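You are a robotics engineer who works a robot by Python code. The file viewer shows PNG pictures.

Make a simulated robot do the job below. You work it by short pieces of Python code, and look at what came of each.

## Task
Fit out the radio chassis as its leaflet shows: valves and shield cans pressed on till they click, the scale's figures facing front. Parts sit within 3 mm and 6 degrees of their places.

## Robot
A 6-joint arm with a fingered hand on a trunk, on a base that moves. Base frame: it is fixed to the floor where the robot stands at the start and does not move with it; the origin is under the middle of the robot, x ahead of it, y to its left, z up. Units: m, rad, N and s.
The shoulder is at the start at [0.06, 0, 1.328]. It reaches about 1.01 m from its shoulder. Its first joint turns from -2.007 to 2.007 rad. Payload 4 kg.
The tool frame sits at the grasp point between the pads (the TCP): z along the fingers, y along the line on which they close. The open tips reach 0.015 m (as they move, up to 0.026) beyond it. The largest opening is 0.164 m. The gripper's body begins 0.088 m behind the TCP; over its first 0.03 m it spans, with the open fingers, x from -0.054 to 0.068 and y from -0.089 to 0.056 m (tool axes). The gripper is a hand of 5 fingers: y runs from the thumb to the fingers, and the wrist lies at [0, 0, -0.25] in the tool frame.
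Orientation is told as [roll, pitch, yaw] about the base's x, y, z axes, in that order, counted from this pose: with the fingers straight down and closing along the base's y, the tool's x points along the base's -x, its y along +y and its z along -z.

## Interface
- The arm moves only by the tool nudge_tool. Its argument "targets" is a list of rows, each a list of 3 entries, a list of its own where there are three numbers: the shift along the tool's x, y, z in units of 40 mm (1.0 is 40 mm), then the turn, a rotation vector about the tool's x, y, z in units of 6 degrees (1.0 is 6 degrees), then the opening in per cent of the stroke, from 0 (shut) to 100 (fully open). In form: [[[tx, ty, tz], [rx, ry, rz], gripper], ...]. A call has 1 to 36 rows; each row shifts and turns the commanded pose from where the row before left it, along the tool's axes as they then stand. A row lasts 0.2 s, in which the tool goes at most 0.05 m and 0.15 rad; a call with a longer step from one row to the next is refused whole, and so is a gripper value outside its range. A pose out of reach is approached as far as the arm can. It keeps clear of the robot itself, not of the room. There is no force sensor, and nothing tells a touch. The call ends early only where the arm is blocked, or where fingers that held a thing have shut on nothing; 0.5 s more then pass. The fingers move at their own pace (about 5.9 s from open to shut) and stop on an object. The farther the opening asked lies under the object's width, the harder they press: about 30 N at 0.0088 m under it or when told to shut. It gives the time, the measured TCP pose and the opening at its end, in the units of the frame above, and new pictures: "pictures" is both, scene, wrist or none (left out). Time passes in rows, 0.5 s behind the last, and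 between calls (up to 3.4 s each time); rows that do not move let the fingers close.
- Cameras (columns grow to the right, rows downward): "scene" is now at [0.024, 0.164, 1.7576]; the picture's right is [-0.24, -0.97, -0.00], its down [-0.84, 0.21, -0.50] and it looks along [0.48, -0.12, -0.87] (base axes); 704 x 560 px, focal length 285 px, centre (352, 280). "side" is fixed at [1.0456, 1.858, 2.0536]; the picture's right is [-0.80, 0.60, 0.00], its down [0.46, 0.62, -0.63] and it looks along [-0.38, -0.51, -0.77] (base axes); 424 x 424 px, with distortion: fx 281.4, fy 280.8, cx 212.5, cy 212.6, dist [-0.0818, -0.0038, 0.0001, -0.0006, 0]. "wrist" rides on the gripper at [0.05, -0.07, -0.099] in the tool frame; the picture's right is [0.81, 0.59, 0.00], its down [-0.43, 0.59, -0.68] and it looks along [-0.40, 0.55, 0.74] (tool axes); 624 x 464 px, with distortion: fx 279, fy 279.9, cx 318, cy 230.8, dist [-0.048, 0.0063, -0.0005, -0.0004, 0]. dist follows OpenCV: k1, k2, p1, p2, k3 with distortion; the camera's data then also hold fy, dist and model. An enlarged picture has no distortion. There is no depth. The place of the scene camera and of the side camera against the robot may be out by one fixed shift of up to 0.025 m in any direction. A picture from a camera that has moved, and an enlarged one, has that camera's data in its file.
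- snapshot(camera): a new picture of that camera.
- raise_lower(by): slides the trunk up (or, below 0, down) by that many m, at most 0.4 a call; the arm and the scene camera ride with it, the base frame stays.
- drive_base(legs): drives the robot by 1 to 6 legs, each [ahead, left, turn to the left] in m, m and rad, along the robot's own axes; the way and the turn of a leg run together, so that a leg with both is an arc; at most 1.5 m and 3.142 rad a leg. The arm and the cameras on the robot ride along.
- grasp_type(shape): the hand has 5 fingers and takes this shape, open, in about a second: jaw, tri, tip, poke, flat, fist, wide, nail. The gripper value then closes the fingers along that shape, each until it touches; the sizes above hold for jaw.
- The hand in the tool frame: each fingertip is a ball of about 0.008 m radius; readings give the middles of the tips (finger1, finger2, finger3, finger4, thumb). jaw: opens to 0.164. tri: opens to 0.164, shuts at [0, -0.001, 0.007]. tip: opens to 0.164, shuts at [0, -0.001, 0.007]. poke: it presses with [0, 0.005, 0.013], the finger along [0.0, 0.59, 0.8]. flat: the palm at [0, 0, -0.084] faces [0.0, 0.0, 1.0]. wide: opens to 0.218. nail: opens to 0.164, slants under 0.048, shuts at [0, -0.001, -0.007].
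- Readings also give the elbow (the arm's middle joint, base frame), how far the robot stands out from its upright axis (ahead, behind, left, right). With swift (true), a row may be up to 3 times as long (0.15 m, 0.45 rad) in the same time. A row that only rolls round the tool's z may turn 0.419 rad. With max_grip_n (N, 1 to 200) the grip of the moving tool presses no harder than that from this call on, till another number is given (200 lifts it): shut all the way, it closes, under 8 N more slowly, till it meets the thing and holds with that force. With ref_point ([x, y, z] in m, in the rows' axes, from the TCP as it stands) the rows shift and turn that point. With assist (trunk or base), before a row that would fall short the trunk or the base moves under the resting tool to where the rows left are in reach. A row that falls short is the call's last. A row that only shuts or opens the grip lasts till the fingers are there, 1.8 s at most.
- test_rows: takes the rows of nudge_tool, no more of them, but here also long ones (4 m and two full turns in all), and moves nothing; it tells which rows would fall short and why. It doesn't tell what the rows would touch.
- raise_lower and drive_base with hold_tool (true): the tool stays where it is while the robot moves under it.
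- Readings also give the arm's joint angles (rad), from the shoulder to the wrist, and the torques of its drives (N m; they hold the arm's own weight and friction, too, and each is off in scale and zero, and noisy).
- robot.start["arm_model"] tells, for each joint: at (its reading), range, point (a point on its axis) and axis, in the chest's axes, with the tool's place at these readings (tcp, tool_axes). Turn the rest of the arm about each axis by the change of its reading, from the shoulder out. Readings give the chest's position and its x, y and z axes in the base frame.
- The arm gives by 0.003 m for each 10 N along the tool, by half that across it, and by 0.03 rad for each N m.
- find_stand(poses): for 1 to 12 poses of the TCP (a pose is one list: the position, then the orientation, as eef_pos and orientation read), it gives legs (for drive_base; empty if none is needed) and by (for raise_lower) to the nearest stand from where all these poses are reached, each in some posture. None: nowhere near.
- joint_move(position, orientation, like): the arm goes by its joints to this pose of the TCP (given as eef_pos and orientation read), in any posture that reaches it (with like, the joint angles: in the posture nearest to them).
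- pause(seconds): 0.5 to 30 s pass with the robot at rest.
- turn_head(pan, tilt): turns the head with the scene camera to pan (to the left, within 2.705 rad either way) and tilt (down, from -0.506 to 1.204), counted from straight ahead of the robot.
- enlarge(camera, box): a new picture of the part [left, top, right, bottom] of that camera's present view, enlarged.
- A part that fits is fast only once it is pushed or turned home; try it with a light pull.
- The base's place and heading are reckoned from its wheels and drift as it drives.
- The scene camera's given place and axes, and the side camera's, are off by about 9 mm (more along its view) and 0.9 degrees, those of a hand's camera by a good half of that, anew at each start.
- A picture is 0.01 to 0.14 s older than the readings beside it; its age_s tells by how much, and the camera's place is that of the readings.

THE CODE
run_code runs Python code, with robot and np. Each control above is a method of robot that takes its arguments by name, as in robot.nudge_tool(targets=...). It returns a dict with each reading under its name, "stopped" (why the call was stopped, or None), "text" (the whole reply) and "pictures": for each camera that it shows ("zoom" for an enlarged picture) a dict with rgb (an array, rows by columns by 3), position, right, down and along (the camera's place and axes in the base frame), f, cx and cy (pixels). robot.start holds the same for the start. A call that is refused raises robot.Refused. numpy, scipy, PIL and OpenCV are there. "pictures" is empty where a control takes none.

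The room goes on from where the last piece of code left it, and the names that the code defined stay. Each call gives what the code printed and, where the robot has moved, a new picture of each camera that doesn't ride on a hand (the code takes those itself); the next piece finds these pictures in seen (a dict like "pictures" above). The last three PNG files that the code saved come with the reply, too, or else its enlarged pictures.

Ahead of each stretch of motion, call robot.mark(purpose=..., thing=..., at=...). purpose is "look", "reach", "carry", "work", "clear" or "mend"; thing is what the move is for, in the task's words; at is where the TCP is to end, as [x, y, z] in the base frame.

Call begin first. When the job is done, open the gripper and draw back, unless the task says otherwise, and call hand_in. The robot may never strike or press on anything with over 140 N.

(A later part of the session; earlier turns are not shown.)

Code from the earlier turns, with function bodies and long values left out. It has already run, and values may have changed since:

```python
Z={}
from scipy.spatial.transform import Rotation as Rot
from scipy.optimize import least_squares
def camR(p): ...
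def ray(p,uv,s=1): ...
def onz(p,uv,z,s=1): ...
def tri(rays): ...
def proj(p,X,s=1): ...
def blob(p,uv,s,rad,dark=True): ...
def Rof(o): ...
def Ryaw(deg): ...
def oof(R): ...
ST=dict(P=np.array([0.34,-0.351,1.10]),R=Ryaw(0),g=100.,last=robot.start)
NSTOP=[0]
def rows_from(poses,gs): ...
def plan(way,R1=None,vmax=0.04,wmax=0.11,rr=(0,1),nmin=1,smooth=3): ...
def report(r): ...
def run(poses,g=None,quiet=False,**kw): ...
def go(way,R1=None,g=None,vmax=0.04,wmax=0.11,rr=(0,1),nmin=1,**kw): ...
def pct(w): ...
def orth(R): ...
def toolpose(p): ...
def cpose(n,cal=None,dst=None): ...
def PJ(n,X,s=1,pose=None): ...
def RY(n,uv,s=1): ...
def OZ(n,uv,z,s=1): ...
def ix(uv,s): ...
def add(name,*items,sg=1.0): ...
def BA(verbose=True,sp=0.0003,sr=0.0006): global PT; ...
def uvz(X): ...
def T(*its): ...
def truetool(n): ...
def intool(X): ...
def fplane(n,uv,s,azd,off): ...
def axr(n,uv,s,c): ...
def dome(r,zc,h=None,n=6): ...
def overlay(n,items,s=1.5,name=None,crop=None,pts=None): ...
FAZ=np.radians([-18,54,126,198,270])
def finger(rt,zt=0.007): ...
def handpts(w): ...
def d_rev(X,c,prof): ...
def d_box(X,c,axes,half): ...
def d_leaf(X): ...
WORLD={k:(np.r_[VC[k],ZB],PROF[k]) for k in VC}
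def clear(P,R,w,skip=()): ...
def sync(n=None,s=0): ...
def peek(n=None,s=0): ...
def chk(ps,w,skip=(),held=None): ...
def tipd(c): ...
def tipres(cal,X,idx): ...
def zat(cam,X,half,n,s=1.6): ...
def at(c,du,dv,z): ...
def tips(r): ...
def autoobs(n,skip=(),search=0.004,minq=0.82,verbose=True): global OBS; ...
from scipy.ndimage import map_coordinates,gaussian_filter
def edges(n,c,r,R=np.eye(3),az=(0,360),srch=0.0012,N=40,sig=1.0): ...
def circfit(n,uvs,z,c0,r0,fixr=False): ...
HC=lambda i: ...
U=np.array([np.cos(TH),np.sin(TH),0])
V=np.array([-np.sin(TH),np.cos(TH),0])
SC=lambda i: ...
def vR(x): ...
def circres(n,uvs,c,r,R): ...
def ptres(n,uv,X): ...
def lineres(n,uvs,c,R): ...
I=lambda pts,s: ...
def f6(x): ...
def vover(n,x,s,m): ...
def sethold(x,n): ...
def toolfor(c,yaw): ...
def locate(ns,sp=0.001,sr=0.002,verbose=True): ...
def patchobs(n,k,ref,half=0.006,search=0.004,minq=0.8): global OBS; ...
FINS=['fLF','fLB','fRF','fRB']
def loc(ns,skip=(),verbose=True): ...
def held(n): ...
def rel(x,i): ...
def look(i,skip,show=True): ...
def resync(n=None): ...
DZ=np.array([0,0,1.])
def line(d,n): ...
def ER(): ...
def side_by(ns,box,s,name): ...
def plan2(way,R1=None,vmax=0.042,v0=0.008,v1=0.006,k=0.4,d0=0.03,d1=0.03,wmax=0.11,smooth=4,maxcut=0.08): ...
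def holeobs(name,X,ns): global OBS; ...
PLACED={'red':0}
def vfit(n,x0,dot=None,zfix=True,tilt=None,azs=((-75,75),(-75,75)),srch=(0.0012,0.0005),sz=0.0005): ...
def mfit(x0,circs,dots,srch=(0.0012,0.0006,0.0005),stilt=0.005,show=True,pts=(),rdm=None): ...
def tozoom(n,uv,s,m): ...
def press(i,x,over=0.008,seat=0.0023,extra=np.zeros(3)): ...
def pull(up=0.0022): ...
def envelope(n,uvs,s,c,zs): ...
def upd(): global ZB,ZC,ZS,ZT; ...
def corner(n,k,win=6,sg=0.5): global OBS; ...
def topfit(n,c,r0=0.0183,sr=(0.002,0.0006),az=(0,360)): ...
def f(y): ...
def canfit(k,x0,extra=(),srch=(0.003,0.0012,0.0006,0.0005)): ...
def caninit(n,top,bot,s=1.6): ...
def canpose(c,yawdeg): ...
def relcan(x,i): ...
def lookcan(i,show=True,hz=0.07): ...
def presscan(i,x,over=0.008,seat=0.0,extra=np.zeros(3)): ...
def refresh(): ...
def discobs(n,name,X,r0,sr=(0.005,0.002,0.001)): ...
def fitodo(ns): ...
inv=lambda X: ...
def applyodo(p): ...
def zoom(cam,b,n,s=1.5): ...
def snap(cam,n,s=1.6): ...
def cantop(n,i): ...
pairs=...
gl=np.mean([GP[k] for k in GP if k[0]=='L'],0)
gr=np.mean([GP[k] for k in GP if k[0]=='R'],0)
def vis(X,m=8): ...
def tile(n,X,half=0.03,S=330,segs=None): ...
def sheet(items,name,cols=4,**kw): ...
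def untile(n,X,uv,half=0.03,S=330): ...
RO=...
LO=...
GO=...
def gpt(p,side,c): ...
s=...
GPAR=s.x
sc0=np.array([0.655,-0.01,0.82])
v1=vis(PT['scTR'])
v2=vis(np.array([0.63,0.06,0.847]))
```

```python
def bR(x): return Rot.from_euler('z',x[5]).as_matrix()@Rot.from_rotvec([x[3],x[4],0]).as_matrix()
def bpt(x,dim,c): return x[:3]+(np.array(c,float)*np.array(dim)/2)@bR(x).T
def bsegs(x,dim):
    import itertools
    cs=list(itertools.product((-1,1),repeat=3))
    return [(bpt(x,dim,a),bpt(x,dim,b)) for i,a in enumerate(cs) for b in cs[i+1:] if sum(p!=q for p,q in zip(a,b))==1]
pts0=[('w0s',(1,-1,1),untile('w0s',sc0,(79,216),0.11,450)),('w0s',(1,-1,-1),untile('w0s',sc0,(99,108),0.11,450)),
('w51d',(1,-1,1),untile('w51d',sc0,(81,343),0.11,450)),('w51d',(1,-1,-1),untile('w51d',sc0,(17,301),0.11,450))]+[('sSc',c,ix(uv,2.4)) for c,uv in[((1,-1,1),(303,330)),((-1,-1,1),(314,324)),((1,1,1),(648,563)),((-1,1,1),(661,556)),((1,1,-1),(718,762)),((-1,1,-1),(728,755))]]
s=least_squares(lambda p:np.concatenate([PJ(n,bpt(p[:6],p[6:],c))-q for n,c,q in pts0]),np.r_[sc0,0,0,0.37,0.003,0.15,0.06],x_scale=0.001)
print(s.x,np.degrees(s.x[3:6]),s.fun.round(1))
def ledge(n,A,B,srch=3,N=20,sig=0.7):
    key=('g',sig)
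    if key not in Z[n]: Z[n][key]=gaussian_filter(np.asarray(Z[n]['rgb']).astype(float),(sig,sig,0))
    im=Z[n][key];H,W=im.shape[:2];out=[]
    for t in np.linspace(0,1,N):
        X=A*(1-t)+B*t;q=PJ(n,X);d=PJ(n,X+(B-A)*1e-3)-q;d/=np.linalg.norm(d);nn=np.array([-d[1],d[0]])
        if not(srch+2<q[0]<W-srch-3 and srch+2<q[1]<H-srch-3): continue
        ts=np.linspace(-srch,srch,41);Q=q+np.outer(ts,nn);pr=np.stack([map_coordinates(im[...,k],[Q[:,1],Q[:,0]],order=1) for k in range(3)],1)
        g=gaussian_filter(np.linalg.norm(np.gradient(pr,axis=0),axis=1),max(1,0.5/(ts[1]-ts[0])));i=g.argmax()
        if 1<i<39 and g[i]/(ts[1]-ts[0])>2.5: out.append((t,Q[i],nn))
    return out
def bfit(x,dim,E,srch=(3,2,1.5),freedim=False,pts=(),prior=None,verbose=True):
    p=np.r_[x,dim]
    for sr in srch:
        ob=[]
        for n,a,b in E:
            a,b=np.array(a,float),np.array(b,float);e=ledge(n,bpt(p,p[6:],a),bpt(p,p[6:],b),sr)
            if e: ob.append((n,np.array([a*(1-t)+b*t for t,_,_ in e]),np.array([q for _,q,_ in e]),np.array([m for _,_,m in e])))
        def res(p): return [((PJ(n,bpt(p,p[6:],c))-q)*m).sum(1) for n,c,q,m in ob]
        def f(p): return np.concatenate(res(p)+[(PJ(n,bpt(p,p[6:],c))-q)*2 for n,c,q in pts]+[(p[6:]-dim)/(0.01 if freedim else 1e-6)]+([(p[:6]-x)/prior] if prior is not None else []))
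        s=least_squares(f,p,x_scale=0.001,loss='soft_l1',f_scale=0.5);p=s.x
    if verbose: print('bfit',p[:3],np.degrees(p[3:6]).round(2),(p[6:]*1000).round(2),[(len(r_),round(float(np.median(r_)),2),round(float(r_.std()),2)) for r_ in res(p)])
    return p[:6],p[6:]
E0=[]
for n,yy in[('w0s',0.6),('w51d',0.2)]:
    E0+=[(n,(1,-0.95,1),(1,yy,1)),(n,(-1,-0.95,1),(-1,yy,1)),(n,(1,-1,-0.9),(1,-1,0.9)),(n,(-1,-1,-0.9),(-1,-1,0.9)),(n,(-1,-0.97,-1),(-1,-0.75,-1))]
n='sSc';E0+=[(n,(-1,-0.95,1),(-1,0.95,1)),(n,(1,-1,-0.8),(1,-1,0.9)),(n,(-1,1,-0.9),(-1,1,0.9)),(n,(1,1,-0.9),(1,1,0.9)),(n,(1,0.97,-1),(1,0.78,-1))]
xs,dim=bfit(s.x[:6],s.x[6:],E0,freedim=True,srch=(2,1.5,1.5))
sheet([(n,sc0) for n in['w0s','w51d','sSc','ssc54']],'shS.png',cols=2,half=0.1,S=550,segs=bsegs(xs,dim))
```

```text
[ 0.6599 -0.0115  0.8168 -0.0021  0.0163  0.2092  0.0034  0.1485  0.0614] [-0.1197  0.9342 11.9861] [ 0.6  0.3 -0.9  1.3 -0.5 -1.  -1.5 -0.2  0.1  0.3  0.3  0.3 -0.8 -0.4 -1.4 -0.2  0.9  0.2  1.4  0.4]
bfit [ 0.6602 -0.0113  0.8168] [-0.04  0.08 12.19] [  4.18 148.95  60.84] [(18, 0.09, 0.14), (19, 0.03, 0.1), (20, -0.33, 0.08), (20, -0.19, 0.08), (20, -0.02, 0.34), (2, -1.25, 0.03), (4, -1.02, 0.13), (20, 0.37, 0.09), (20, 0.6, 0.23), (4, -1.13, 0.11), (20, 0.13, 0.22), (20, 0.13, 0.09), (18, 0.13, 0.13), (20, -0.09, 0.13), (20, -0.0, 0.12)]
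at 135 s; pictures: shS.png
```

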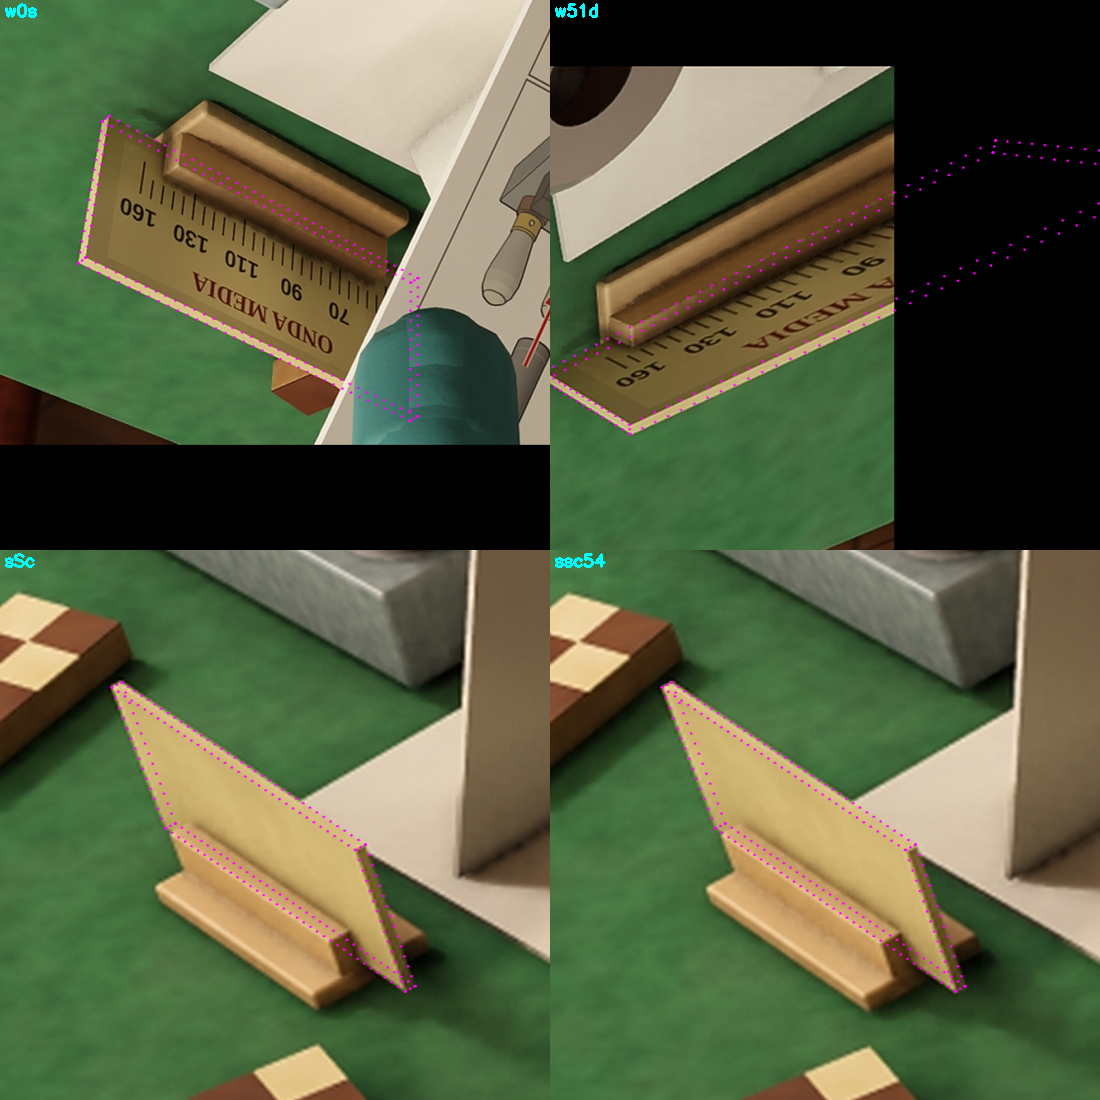

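```python
robot.mark(purpose='clear',thing='right shield can',at=[0.574,-0.2977,1.02])
r=run([(ST['P'],ST['R'])],pct(0.047))
x=lookcan(2,show=False,hz=0.055);k=NSTOP[0]
print(cantop(f's{k}',2),r['fingertips'])
side_by(['s54',f's{k}']) if False else None
sheet([('s54',SC(2)+DZ*0.1),(f's{k}',SC(2)+DZ*0.1),('c54',SC(2)+DZ*0.08),(f'c{k}',SC(2)+DZ*0.08)],'rel.png',cols=2,half=0.1,S=500)
```

```text
t 136.0 stopped None pos [0.5763, -0.297, 0.9254] cmd [ 0.574  -0.2977  0.9245] ori(deg) [ -0.23  -0.11 -74.89] cmd [ -0.07   0.01 -74.89] w 0.0486
  tq [-0.16, -18.16, 0.29, -4.19, -0.01, -0.01, 0.03] q [-0.185, 0.789, 0.0, 2.033, 0.0, 0.319, -0.082] chest [0.0812, -0.3757, 1.3281]
('wrist', 55) 2 [ 0.0016  0.0007  0.0001 -0.0005  0.0008  0.0007] res 0.6 0.71
('scene', 55) 4 [-0.0003 -0.0002  0.0002 -0.0004  0.      0.0006] res 1.9 7.61
mfit [ 0.5756 -0.2974  0.8231] [  0.12   0.17 194.46] [(30, 0.01, 0.01), (30, -0.02, 0.02), (29, -0.0, 0.05)]
can bottom uvz mm [ 0.48 -0.38  0.66] top [  0.73  -0.68 108.66]
  tool [ 0.5742 -0.2975  0.9251] err mm [0.23 0.19 0.65] deg [ 0.01  0.07 -0.01] inhand [-0.0003  0.0015  0.102 ] [-0.002 -0.    -1.   ]
(array([-0.8117, -1.7347]), array([-0.4296, -1.2147])) [[0.0304, -0.0108, 0.0061], [0.0177, 0.0265, 0.0064], [-0.0176, 0.0255, 0.0061], [-0.0293, -0.0098, 0.0055], [-0.0005, -0.0308, 0.006]]
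at 136 s; pictures: scene, side, rel.png
```

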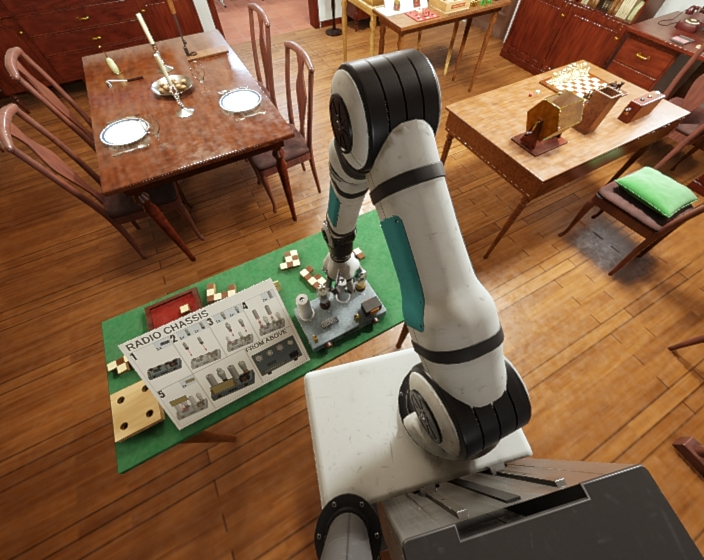

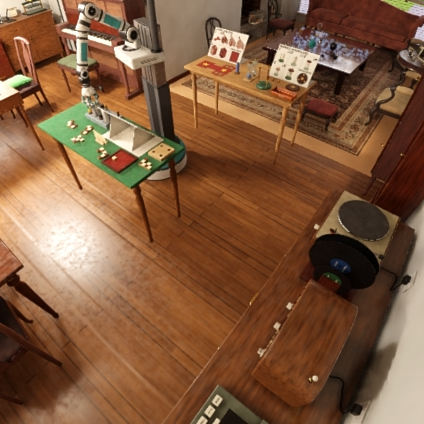

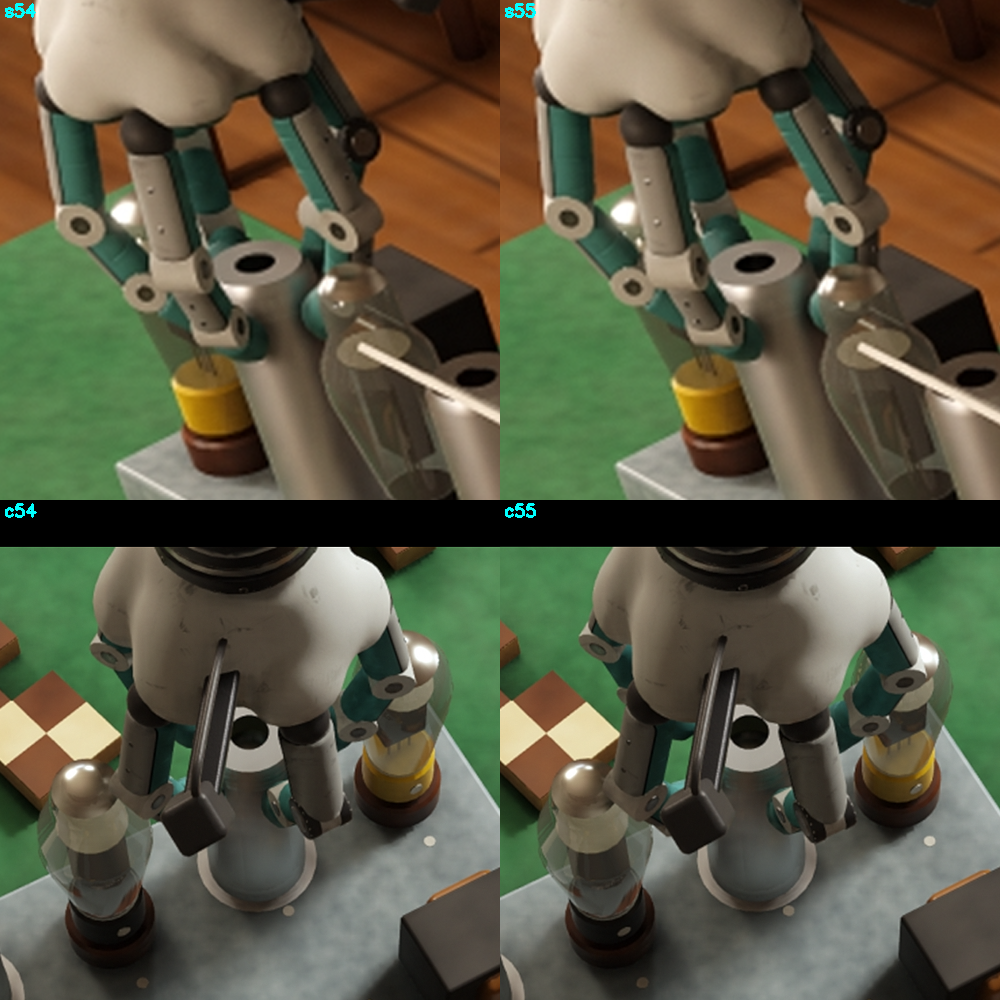

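```python
PLACED['canR']=2;refresh();print(WORLD.keys())
print('gusset',uvz(OZ('ssc54',(757,590),ZT+0.003,2.4)),'scale',uvz(xs[:3]),{k:uvz(PT[k]) for k in FINS})
GC=U*GPAR[0]+V*GPAR[1]+DZ*ZC;print(GC)
up=ST['P']+DZ*0.1
seq=[(up,ST['R']),(np.r_[0.62,-0.15,1.06],Ryaw(-166)),(np.r_[xs[:2],1.06],Ryaw(-257.8)),(np.r_[xs[:2],0.842],Ryaw(-257.8)),(np.r_[xs[:2],1.09],Ryaw(-257.8)),(np.r_[GC[:2],1.09],Ryaw(-255)),(np.r_[GC[:2],0.95],Ryaw(-255)),(np.r_[GC[:2],0.875],Ryaw(-255))]
print(robot.test_rows(targets=rows_from(seq,[ST['g']]*len(seq)))['text'])
for j in robot.start['arm_model']['joints'] if 'joints' in robot.start['arm_model'] else []: print(j)
```

```text
dict_keys(['red', 'green', 'yellow', 'black', 'canL', 'canR'])
gusset [ 0.5798 -0.1536  0.7808] scale [ 0.6348 -0.182   0.8168] {'fLF': array([ 0.397 , -0.3216,  0.8418]), 'fLB': array([ 0.4191, -0.3217,  0.8417]), 'fRF': array([ 0.3974, -0.379 ,  0.8418]), 'fRB': array([ 0.4192, -0.3786,  0.8418])}
[ 0.454  -0.2481  0.8224]
would fall short: row 3, 4, 5, 6, 7 (row 3: joint 6 at its end (1 is at the shoulder); short by 0.043 m and 0.471 rad; another posture of the arm reaches the last pose; with assist the robot looks for a place from which the rows are in reach)
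fingertips at the last pose, as now bent (base frame): [[0.472, -0.275, 0.87], [0.434, -0.273, 0.87], [0.427, -0.238, 0.87], [0.456, -0.218, 0.87], [0.485, -0.24, 0.87]]
at 136 s; pictures: scene, side
```

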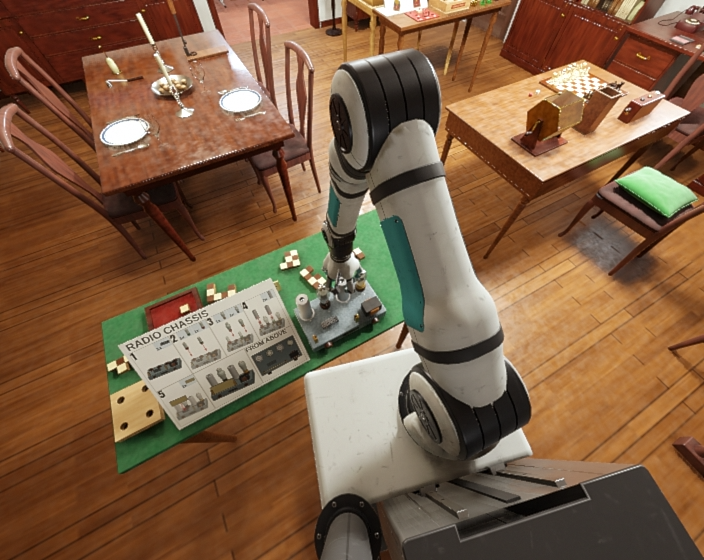

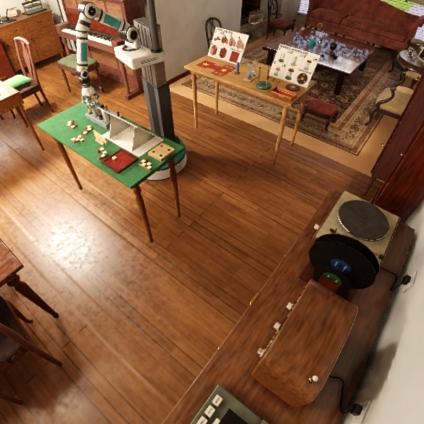

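```python
seq=[(up,ST['R']),(np.r_[0.62,-0.15,1.06],Ryaw(14)),(np.r_[xs[:2],1.06],Ryaw(102.2)),(np.r_[xs[:2],0.842],Ryaw(102.2)),(np.r_[xs[:2],1.09],Ryaw(102.2)),(np.r_[GC[:2],1.06],Ryaw(105)),(np.r_[GC[:2],0.95],Ryaw(105)),(np.r_[GC[:2],0.87],Ryaw(105))]
print(robot.test_rows(targets=rows_from(seq,[ST['g']]*len(seq)))['text'])
print(robot.start['arm_model'])
print({k:uvz(PT[k]) for k in['LTL','LTR','LBL','LBR']})
```

```text
every row is in reach
fingertips at the last pose, as now bent (base frame): [[0.472, -0.275, 0.865], [0.434, -0.273, 0.865], [0.427, -0.238, 0.865], [0.456, -0.218, 0.865], [0.485, -0.24, 0.865]]
{'at': [0.89937, 0.37525, 0.0, 2.0923, -0.00017, 0.67422, -2.46999], 'range': [[-1.95477, 1.95477], [-0.31416, 2.70526], [0.0, 0.0], [0.03491, 2.56563], [-2.86234, 2.86234], [-1.41372, 1.41372], [-3.00197, 3.00197]], 'point': [[0.0592, 0.0005, -0.0996], [0.0591, 0.0006, 0.0004], [0.0831, -0.0297, 0.0989], [0.1618, -0.1288, 0.3144], [0.2311, -0.2159, 0.2378], [0.338, -0.3503, 0.0231], [0.338, -0.3504, -0.0469]], 'axis': [[0.0007, -0.0004, -1.0], [0.7829, 0.6222, 0.0003], [0.0, 0.0, 0.0], [0.7829, 0.6222, 0.0003], [0.3889, -0.489, -0.7808], [0.7828, 0.6222, 0.0002], [0.0006, -0.0004, -1.0]], 'slides': [False, False, False, False, False, False, False], 'tcp': [0.3381, -0.3504, -0.2269], 'tool_axes': [[-1.0, 0.0, -0.0006], [0.0, 1.0, -0.0004], [0.0006, -0.0004, -1.0]]}
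{'LTL': array([0.5479, 0.1799, 0.9984]), 'LTR': array([ 0.5504, -0.2395,  0.9984]), 'LBL': array([0.3383, 0.1786, 0.7838]), 'LBR': array([ 0.3415, -0.241 ,  0.7838])}
at 136 s; pictures: scene, side
```

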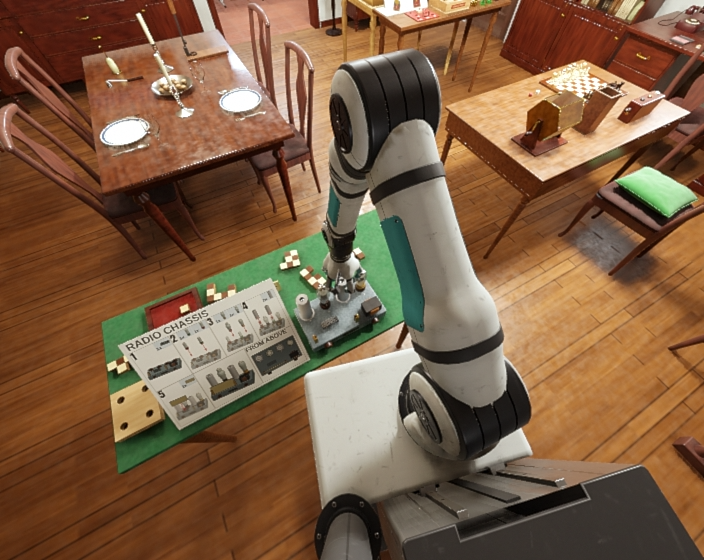

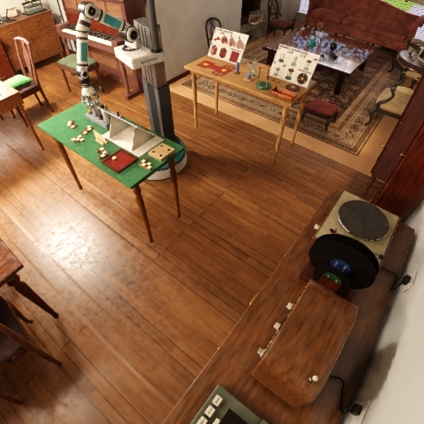

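```python
resync('w55a');R=ST['R']
ps=plan2([np.r_[ST['P'][:2],1.015]],R,v0=0.006,v1=0.012)
chk(ps,0.0486)
r=run(ps)
robot.mark(purpose='reach',thing='scale',at=[float(xs[0]),float(xs[1]),0.842])
r=robot.grasp_type(shape='tri');NSTOP[0]+=1;ST['g']=100.;print(r['text'])
k=NSTOP[0];snap('wrist',f'w{k}',1.6);zat('side',ST['P']+DZ*0.03,32,f's{k}',2.4)
```

```text
rows 6 {'leaf': (135.1, 'f1.0', [0.574, -0.297, 0.927]), 'green': (13.9, 'f2.2', [0.574, -0.297, 0.927]), 'yellow': (4.7, 'f4.1', [0.574, -0.297, 0.927]), 'black': (3.7, 'f1.1', [0.574, -0.297, 0.927]), 'canR': (2.8, 'f2.2', [0.574, -0.297, 0.927])}
every row is in reach
t 137.8 stopped None pos [0.5757, -0.2961, 1.0166] cmd [ 0.5742 -0.2975  1.015 ] ori(deg) [ -0.23  -0.11 -74.89] cmd [ -0.14   0.05 -74.9 ] w 0.0478
  tq [0.32, -15.96, 0.06, -5.79, 0.01, 0.07, 0.08] q [-0.188, 0.559, 0.0, 2.101, 0.0, 0.482, -0.08] chest [0.081, -0.3757, 1.328]
time: 138.7
eef_pos: [0.5757, -0.2961, 1.0165]
orientation: [-0.004, -0.002, -1.307]
grip_width: 0.1557
shape: tri
fingertips: [[0.1107, -0.0359, -0.0092], [0.0519, 0.0712, 0.0069], [-0.0521, 0.071, 0.0072], [-0.1061, -0.035, -0.0045], [0.0001, -0.0897, 0.0073]]
joint angles: [-0.188, 0.559, 0.0, 2.101, 0.0, 0.482, -0.08]
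joint torques: [0.11, -16.18, -0.35, -4.65, 0.0, -0.02, 0.06]
elbow: [0.3536, -0.3401, 1.6041]
trunk travel left (down, up): [-0.856, 0.134]
robot x, y, heading: [0.0802, -0.3807, -0.008]
stands out: [0.59, 0.313, 0.308, 0.308]
chest position: [0.081, -0.3757, 1.3281]
chest axes: [[1.0, -0.0049, -0.0014], [0.0049, 1.0, -0.0012], [0.0014, 0.0012, 1.0]]
head pan, tilt: [-0.244, 1.049]
at 139 s; pictures: scene, side, w57.png, s57.png
```

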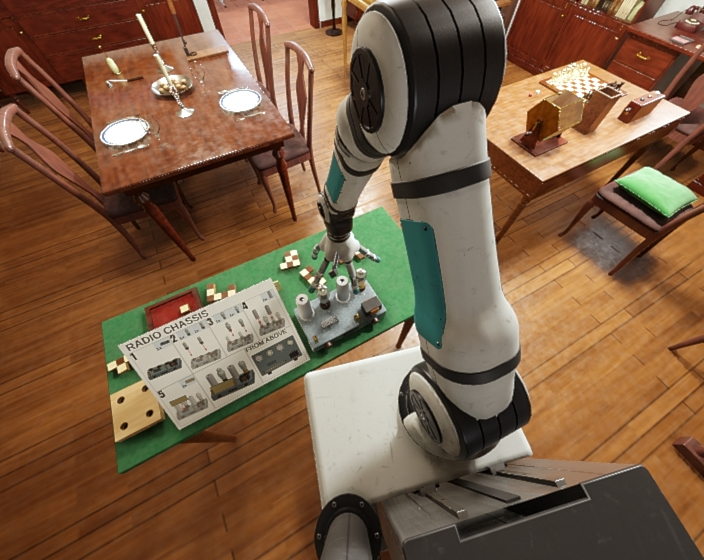

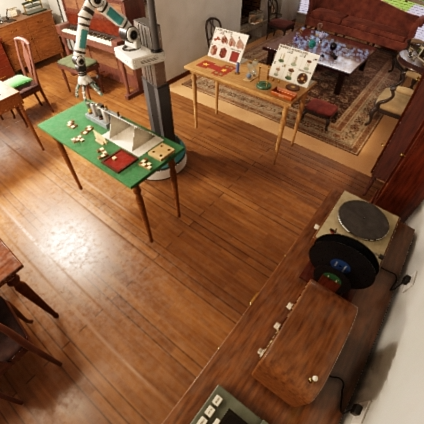

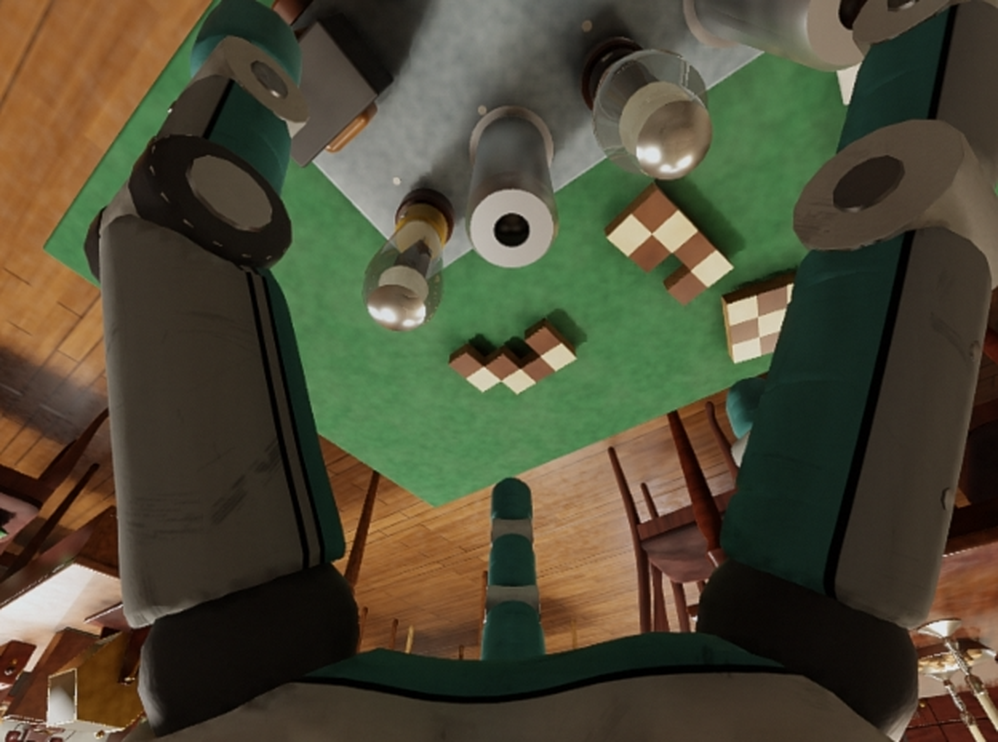

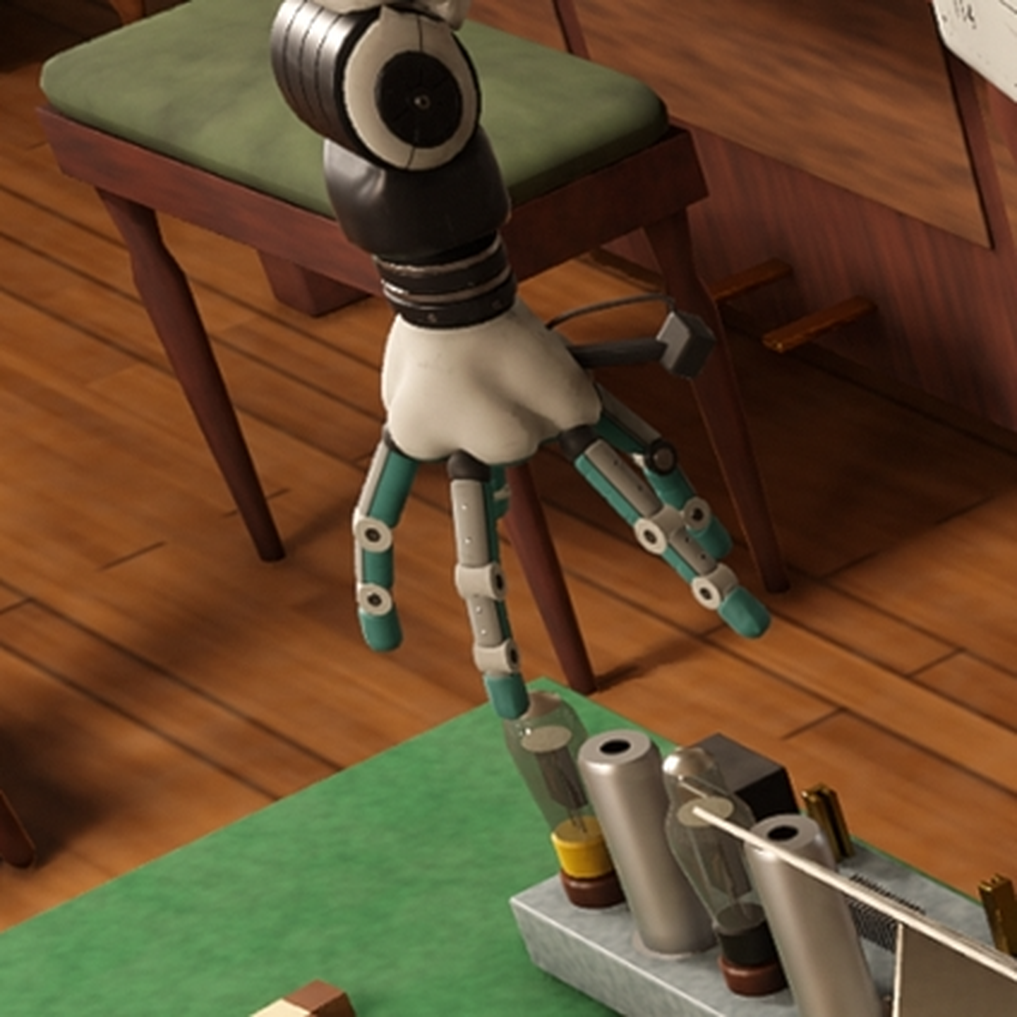

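```python
_handjaw=handpts
def handpts(w):
    H,lab=_handjaw(w);keep=[i for i,l in enumerate(lab) if not l.startswith(('f1','f4'))];pts=[H[i] for i in keep];lab=[lab[i] for i in keep]
    b=finger(0.03)[0]
    for az,nm in[(FAZ[0],'f1'),(FAZ[3],'f4')]:
        for t in np.linspace(0,1,20):
            r_,z_=b*(1-t)+np.array([0.119,-0.011])*t;pts.append([r_*np.cos(az),r_*np.sin(az),z_,0.012-0.004*t]);lab.append(nm+'s')
    return np.array(pts),lab
Rs=Ryaw(90+np.degrees(xs[5]));Gs=np.r_[xs[:2],0.843]+Rs[:,1]*0.001
P0,R0=ST['P'].copy(),ST['R'].copy();P1=np.r_[Gs[:2],1.04];n=26
sm=lambda t:np.interp(t,np.linspace(0,1,101),np.r_[0,np.cumsum(np.minimum(1,np.minimum(np.linspace(0.3,7,100),np.linspace(7,0.3,100))))]/np.sum(np.minimum(1,np.minimum(np.linspace(0.3,7,100),np.linspace(7,0.3,100)))))
w=Rot.from_matrix(R0.T@Rs).as_rotvec();print(w)
ps=[(P0+(P1-P0)*sm(t)+DZ*0.02*np.sin(np.pi*sm(t)),R0@Rot.from_rotvec(w*sm(t)).as_matrix()) for t in np.arange(1,n+1)/n]
m=min(chk(ps,0.16),chk(ps,0.024))
print([clear(Gs+DZ*h,Rs,0.024) for h in(0,0.03,0.06,0.09,0.12,0.15)])
print([clear(GC+DZ*h,Ryaw(105),0.024) for h in(0.054,0.07,0.09,0.12)])
if m>15 and w[2]<0:
    r=run(ps,pct(0.024));print(r['fingertips']);peek(f'w{NSTOP[0]}',1.6)
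```

```text
[ 0.0011 -0.0037 -3.0908]
rows 26 {'leaf': (27.5, 'f2.2', [0.658, -0.016, 1.041])}
every row is in reach
rows 26 {'leaf': (40.1, 'f2.2', [0.635, -0.095, 1.049])}
every row is in reach
[{'leaf': (42.5, 'palm')}, {'leaf': (29.7, 'palm')}, {'leaf': (25.7, 'palm')}, {'leaf': (29.9, 'f2.0')}, {'leaf': (27.8, 'f2.0')}, {'leaf': (38.7, 'f2.1')}]
[{'leaf': (77.0, 'f3.0'), 'black': (-28.0, 'f4s')}, {'leaf': (84.4, 'f3.1'), 'black': (-23.4, 'f4s')}, {'leaf': (93.9, 'f3.1'), 'black': (-19.3, 'f4s')}, {'leaf': (108.3, 'f3.1'), 'black': (-0.8, 'f4s')}]
t 145.2 stopped None pos [0.659, -0.0126, 1.0396] cmd [ 0.6593 -0.0115  1.04  ] ori(deg) [ -0.06   0.17 102.27] cmd [  0.14   0.05 177.09] w 0.0226
  tq [0.81, -23.53, -0.23, -7.39, 0.03, -0.24, 0.02] q [-0.618, 0.885, 0.0, 1.382, -0.002, 0.873, -2.742] chest [0.0821, -0.375, 1.3283]
[[0.113, -0.037, -0.0102], [0.012, 0.0163, 0.007], [-0.0107, 0.0151, 0.006], [-0.1129, -0.0357, -0.0114], [-0.0005, -0.0199, 0.0074]]
  true [ 0.658  -0.0121  1.0387] [  0.25   0.11 177.22] err mm [-1.2 -0.5 -1.3] deg [-0.12 -0.06  0.13]
at 145 s; pictures: scene, side, w58.png
```

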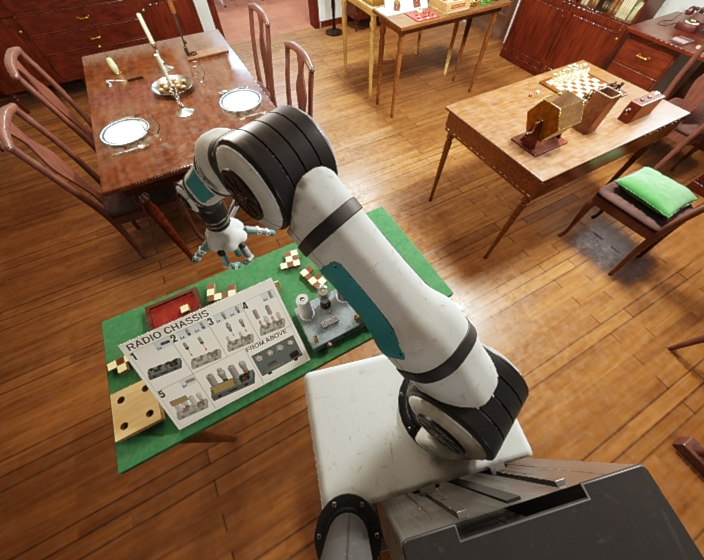

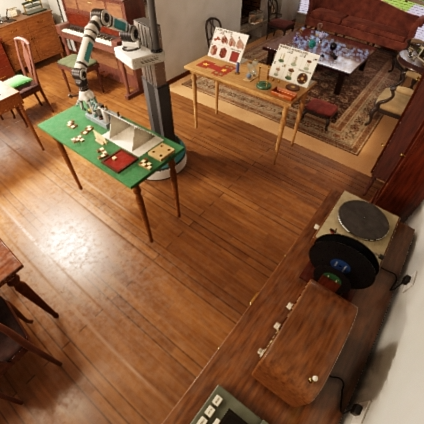

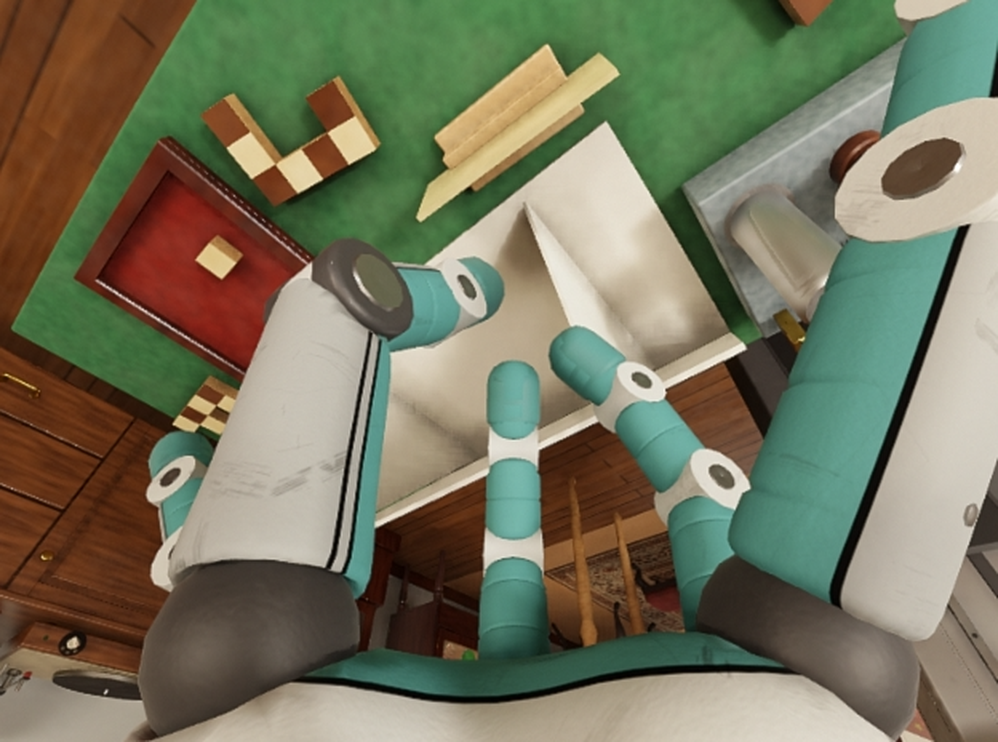

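```python
R0=np.diag([-1.,1,-1]);print(np.degrees(oof(ST['R'])),np.abs(Ryaw(90+np.degrees(xs[5]))-Rs).max())
import types
used=set()
def names(c):
    import dis
    s={i.argval for i in dis.get_instructions(c) if i.opname=='LOAD_GLOBAL'}
    for k in c.co_consts:
        if isinstance(k,types.CodeType): s|=names(k)
    return s
for k_,f in list(globals().items()):
    if isinstance(f,types.FunctionType) and f.__globals__ is globals(): used|=names(f.__code__)
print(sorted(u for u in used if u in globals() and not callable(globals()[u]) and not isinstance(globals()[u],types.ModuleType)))
print([clear(GC+DZ*h,Ryaw(105),0.024) for h in(0.054,0.07,0.09,0.12)])
print(ST['last']["joints allow a turn about the tool's z of"])
zat('wrist',xs[:3],75,'w58a',0)
def Eback(n):
    return [(n,(-1,-0.95,1),(-1,0.95,1)),(n,(1,-1,-0.8),(1,-1,0.8)),(n,(1,1,-0.8),(1,1,0.8)),(n,(1,0.97,-1),(1,0.8,-1)),(n,(1,-0.97,-1),(1,-0.8,-1))]
DIM=np.array([0.003,0.150,0.060])
x58,_=bfit(xs,DIM,Eback('w58a'),srch=(8,4,2),prior=np.array([0.002]*3+[0.003,0.003,0.01]))
sheet([('w58a',xs[:3])],'shS.png',cols=1,half=0.11,S=900,segs=bsegs(x58,DIM))
```

```text
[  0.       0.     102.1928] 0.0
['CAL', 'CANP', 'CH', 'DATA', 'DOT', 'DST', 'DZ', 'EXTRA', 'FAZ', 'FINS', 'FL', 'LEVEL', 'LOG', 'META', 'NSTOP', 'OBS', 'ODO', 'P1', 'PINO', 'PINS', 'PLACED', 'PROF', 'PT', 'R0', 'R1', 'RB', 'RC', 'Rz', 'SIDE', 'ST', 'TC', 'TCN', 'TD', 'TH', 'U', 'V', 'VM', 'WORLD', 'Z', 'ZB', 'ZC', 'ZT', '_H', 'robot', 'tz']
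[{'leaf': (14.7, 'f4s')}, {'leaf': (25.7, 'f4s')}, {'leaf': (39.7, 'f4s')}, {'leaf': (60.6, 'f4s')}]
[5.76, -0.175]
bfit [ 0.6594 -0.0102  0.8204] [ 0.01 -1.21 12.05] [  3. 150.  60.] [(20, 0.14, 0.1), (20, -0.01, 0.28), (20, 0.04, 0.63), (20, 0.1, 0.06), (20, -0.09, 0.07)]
at 145 s; pictures: shS.png
```

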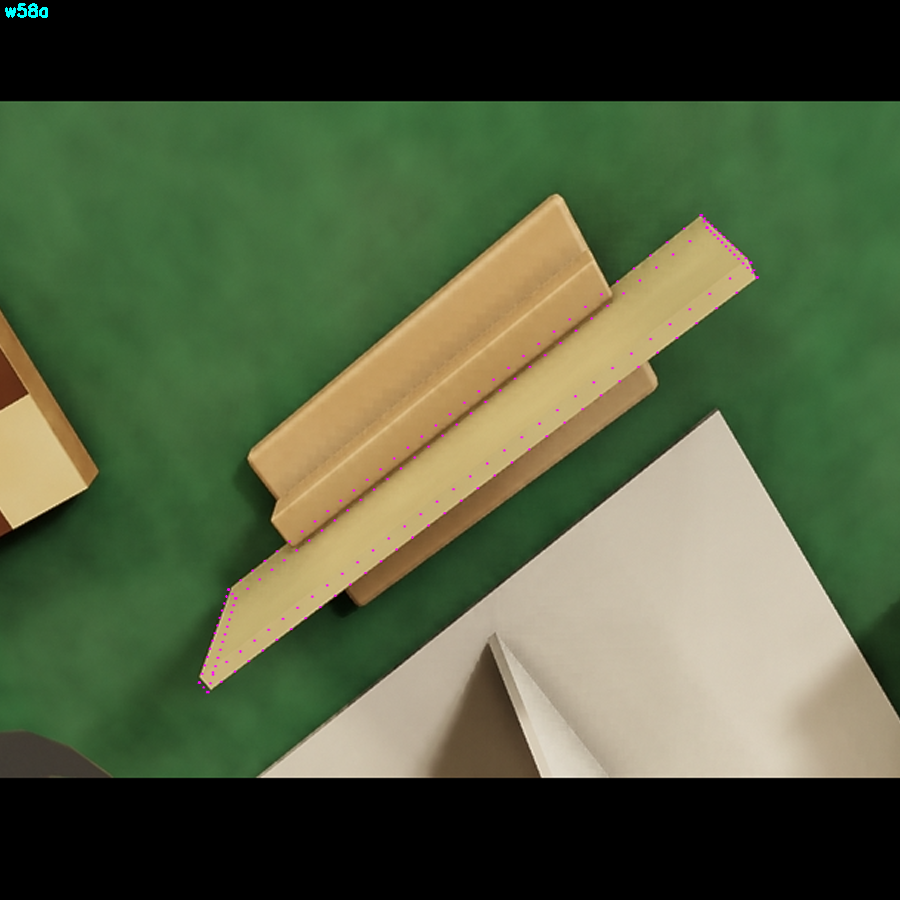

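```python
Gs=np.r_[xs[:2],0.840]+Rs[:,1]*0.001
ST['P'],ST['R']=toolpose(Z['w58a']);ST['P']=ST['P']+(xs[:3]-x58[:3])*[0.5,0.5,0]
ps=plan2([Gs+DZ*0.010],Rs,v1=0.005)
chk(ps,0.024)
r=run(ps);k=NSTOP[0];peek(f'w{k}',1.6)
zoom('wrist',[150,20,510,290],f'w{k}a',1.6);zat('side',xs[:3]+DZ*0.03,22,f's{k}',2.4)
```

```text
rows 10 {'leaf': (25.4, 'palm', [0.659, -0.012, 0.897])}
every row is in reach
t 147.6 stopped None pos [0.6596, -0.0112, 0.8504] cmd [ 0.6593 -0.0115  0.85  ] ori(deg) [  0.06   0.23 102.27] cmd [  0.     0.   102.19] w 0.0226
  tq [-0.32, -24.94, 0.2, -5.67, 0.02, -0.21, 0.07] q [-0.618, 1.278, 0.0, 1.183, -0.002, 0.679, -2.74] chest [0.0824, -0.3748, 1.3283]
  true [ 0.6577 -0.0111  0.8478] [  0.15   0.11 102.23] err mm [-1.5  0.4 -2.2] deg [-0.14  0.13  0.04]
at 148 s; pictures: scene, side, w59.png, w59a.png, s59.png
```

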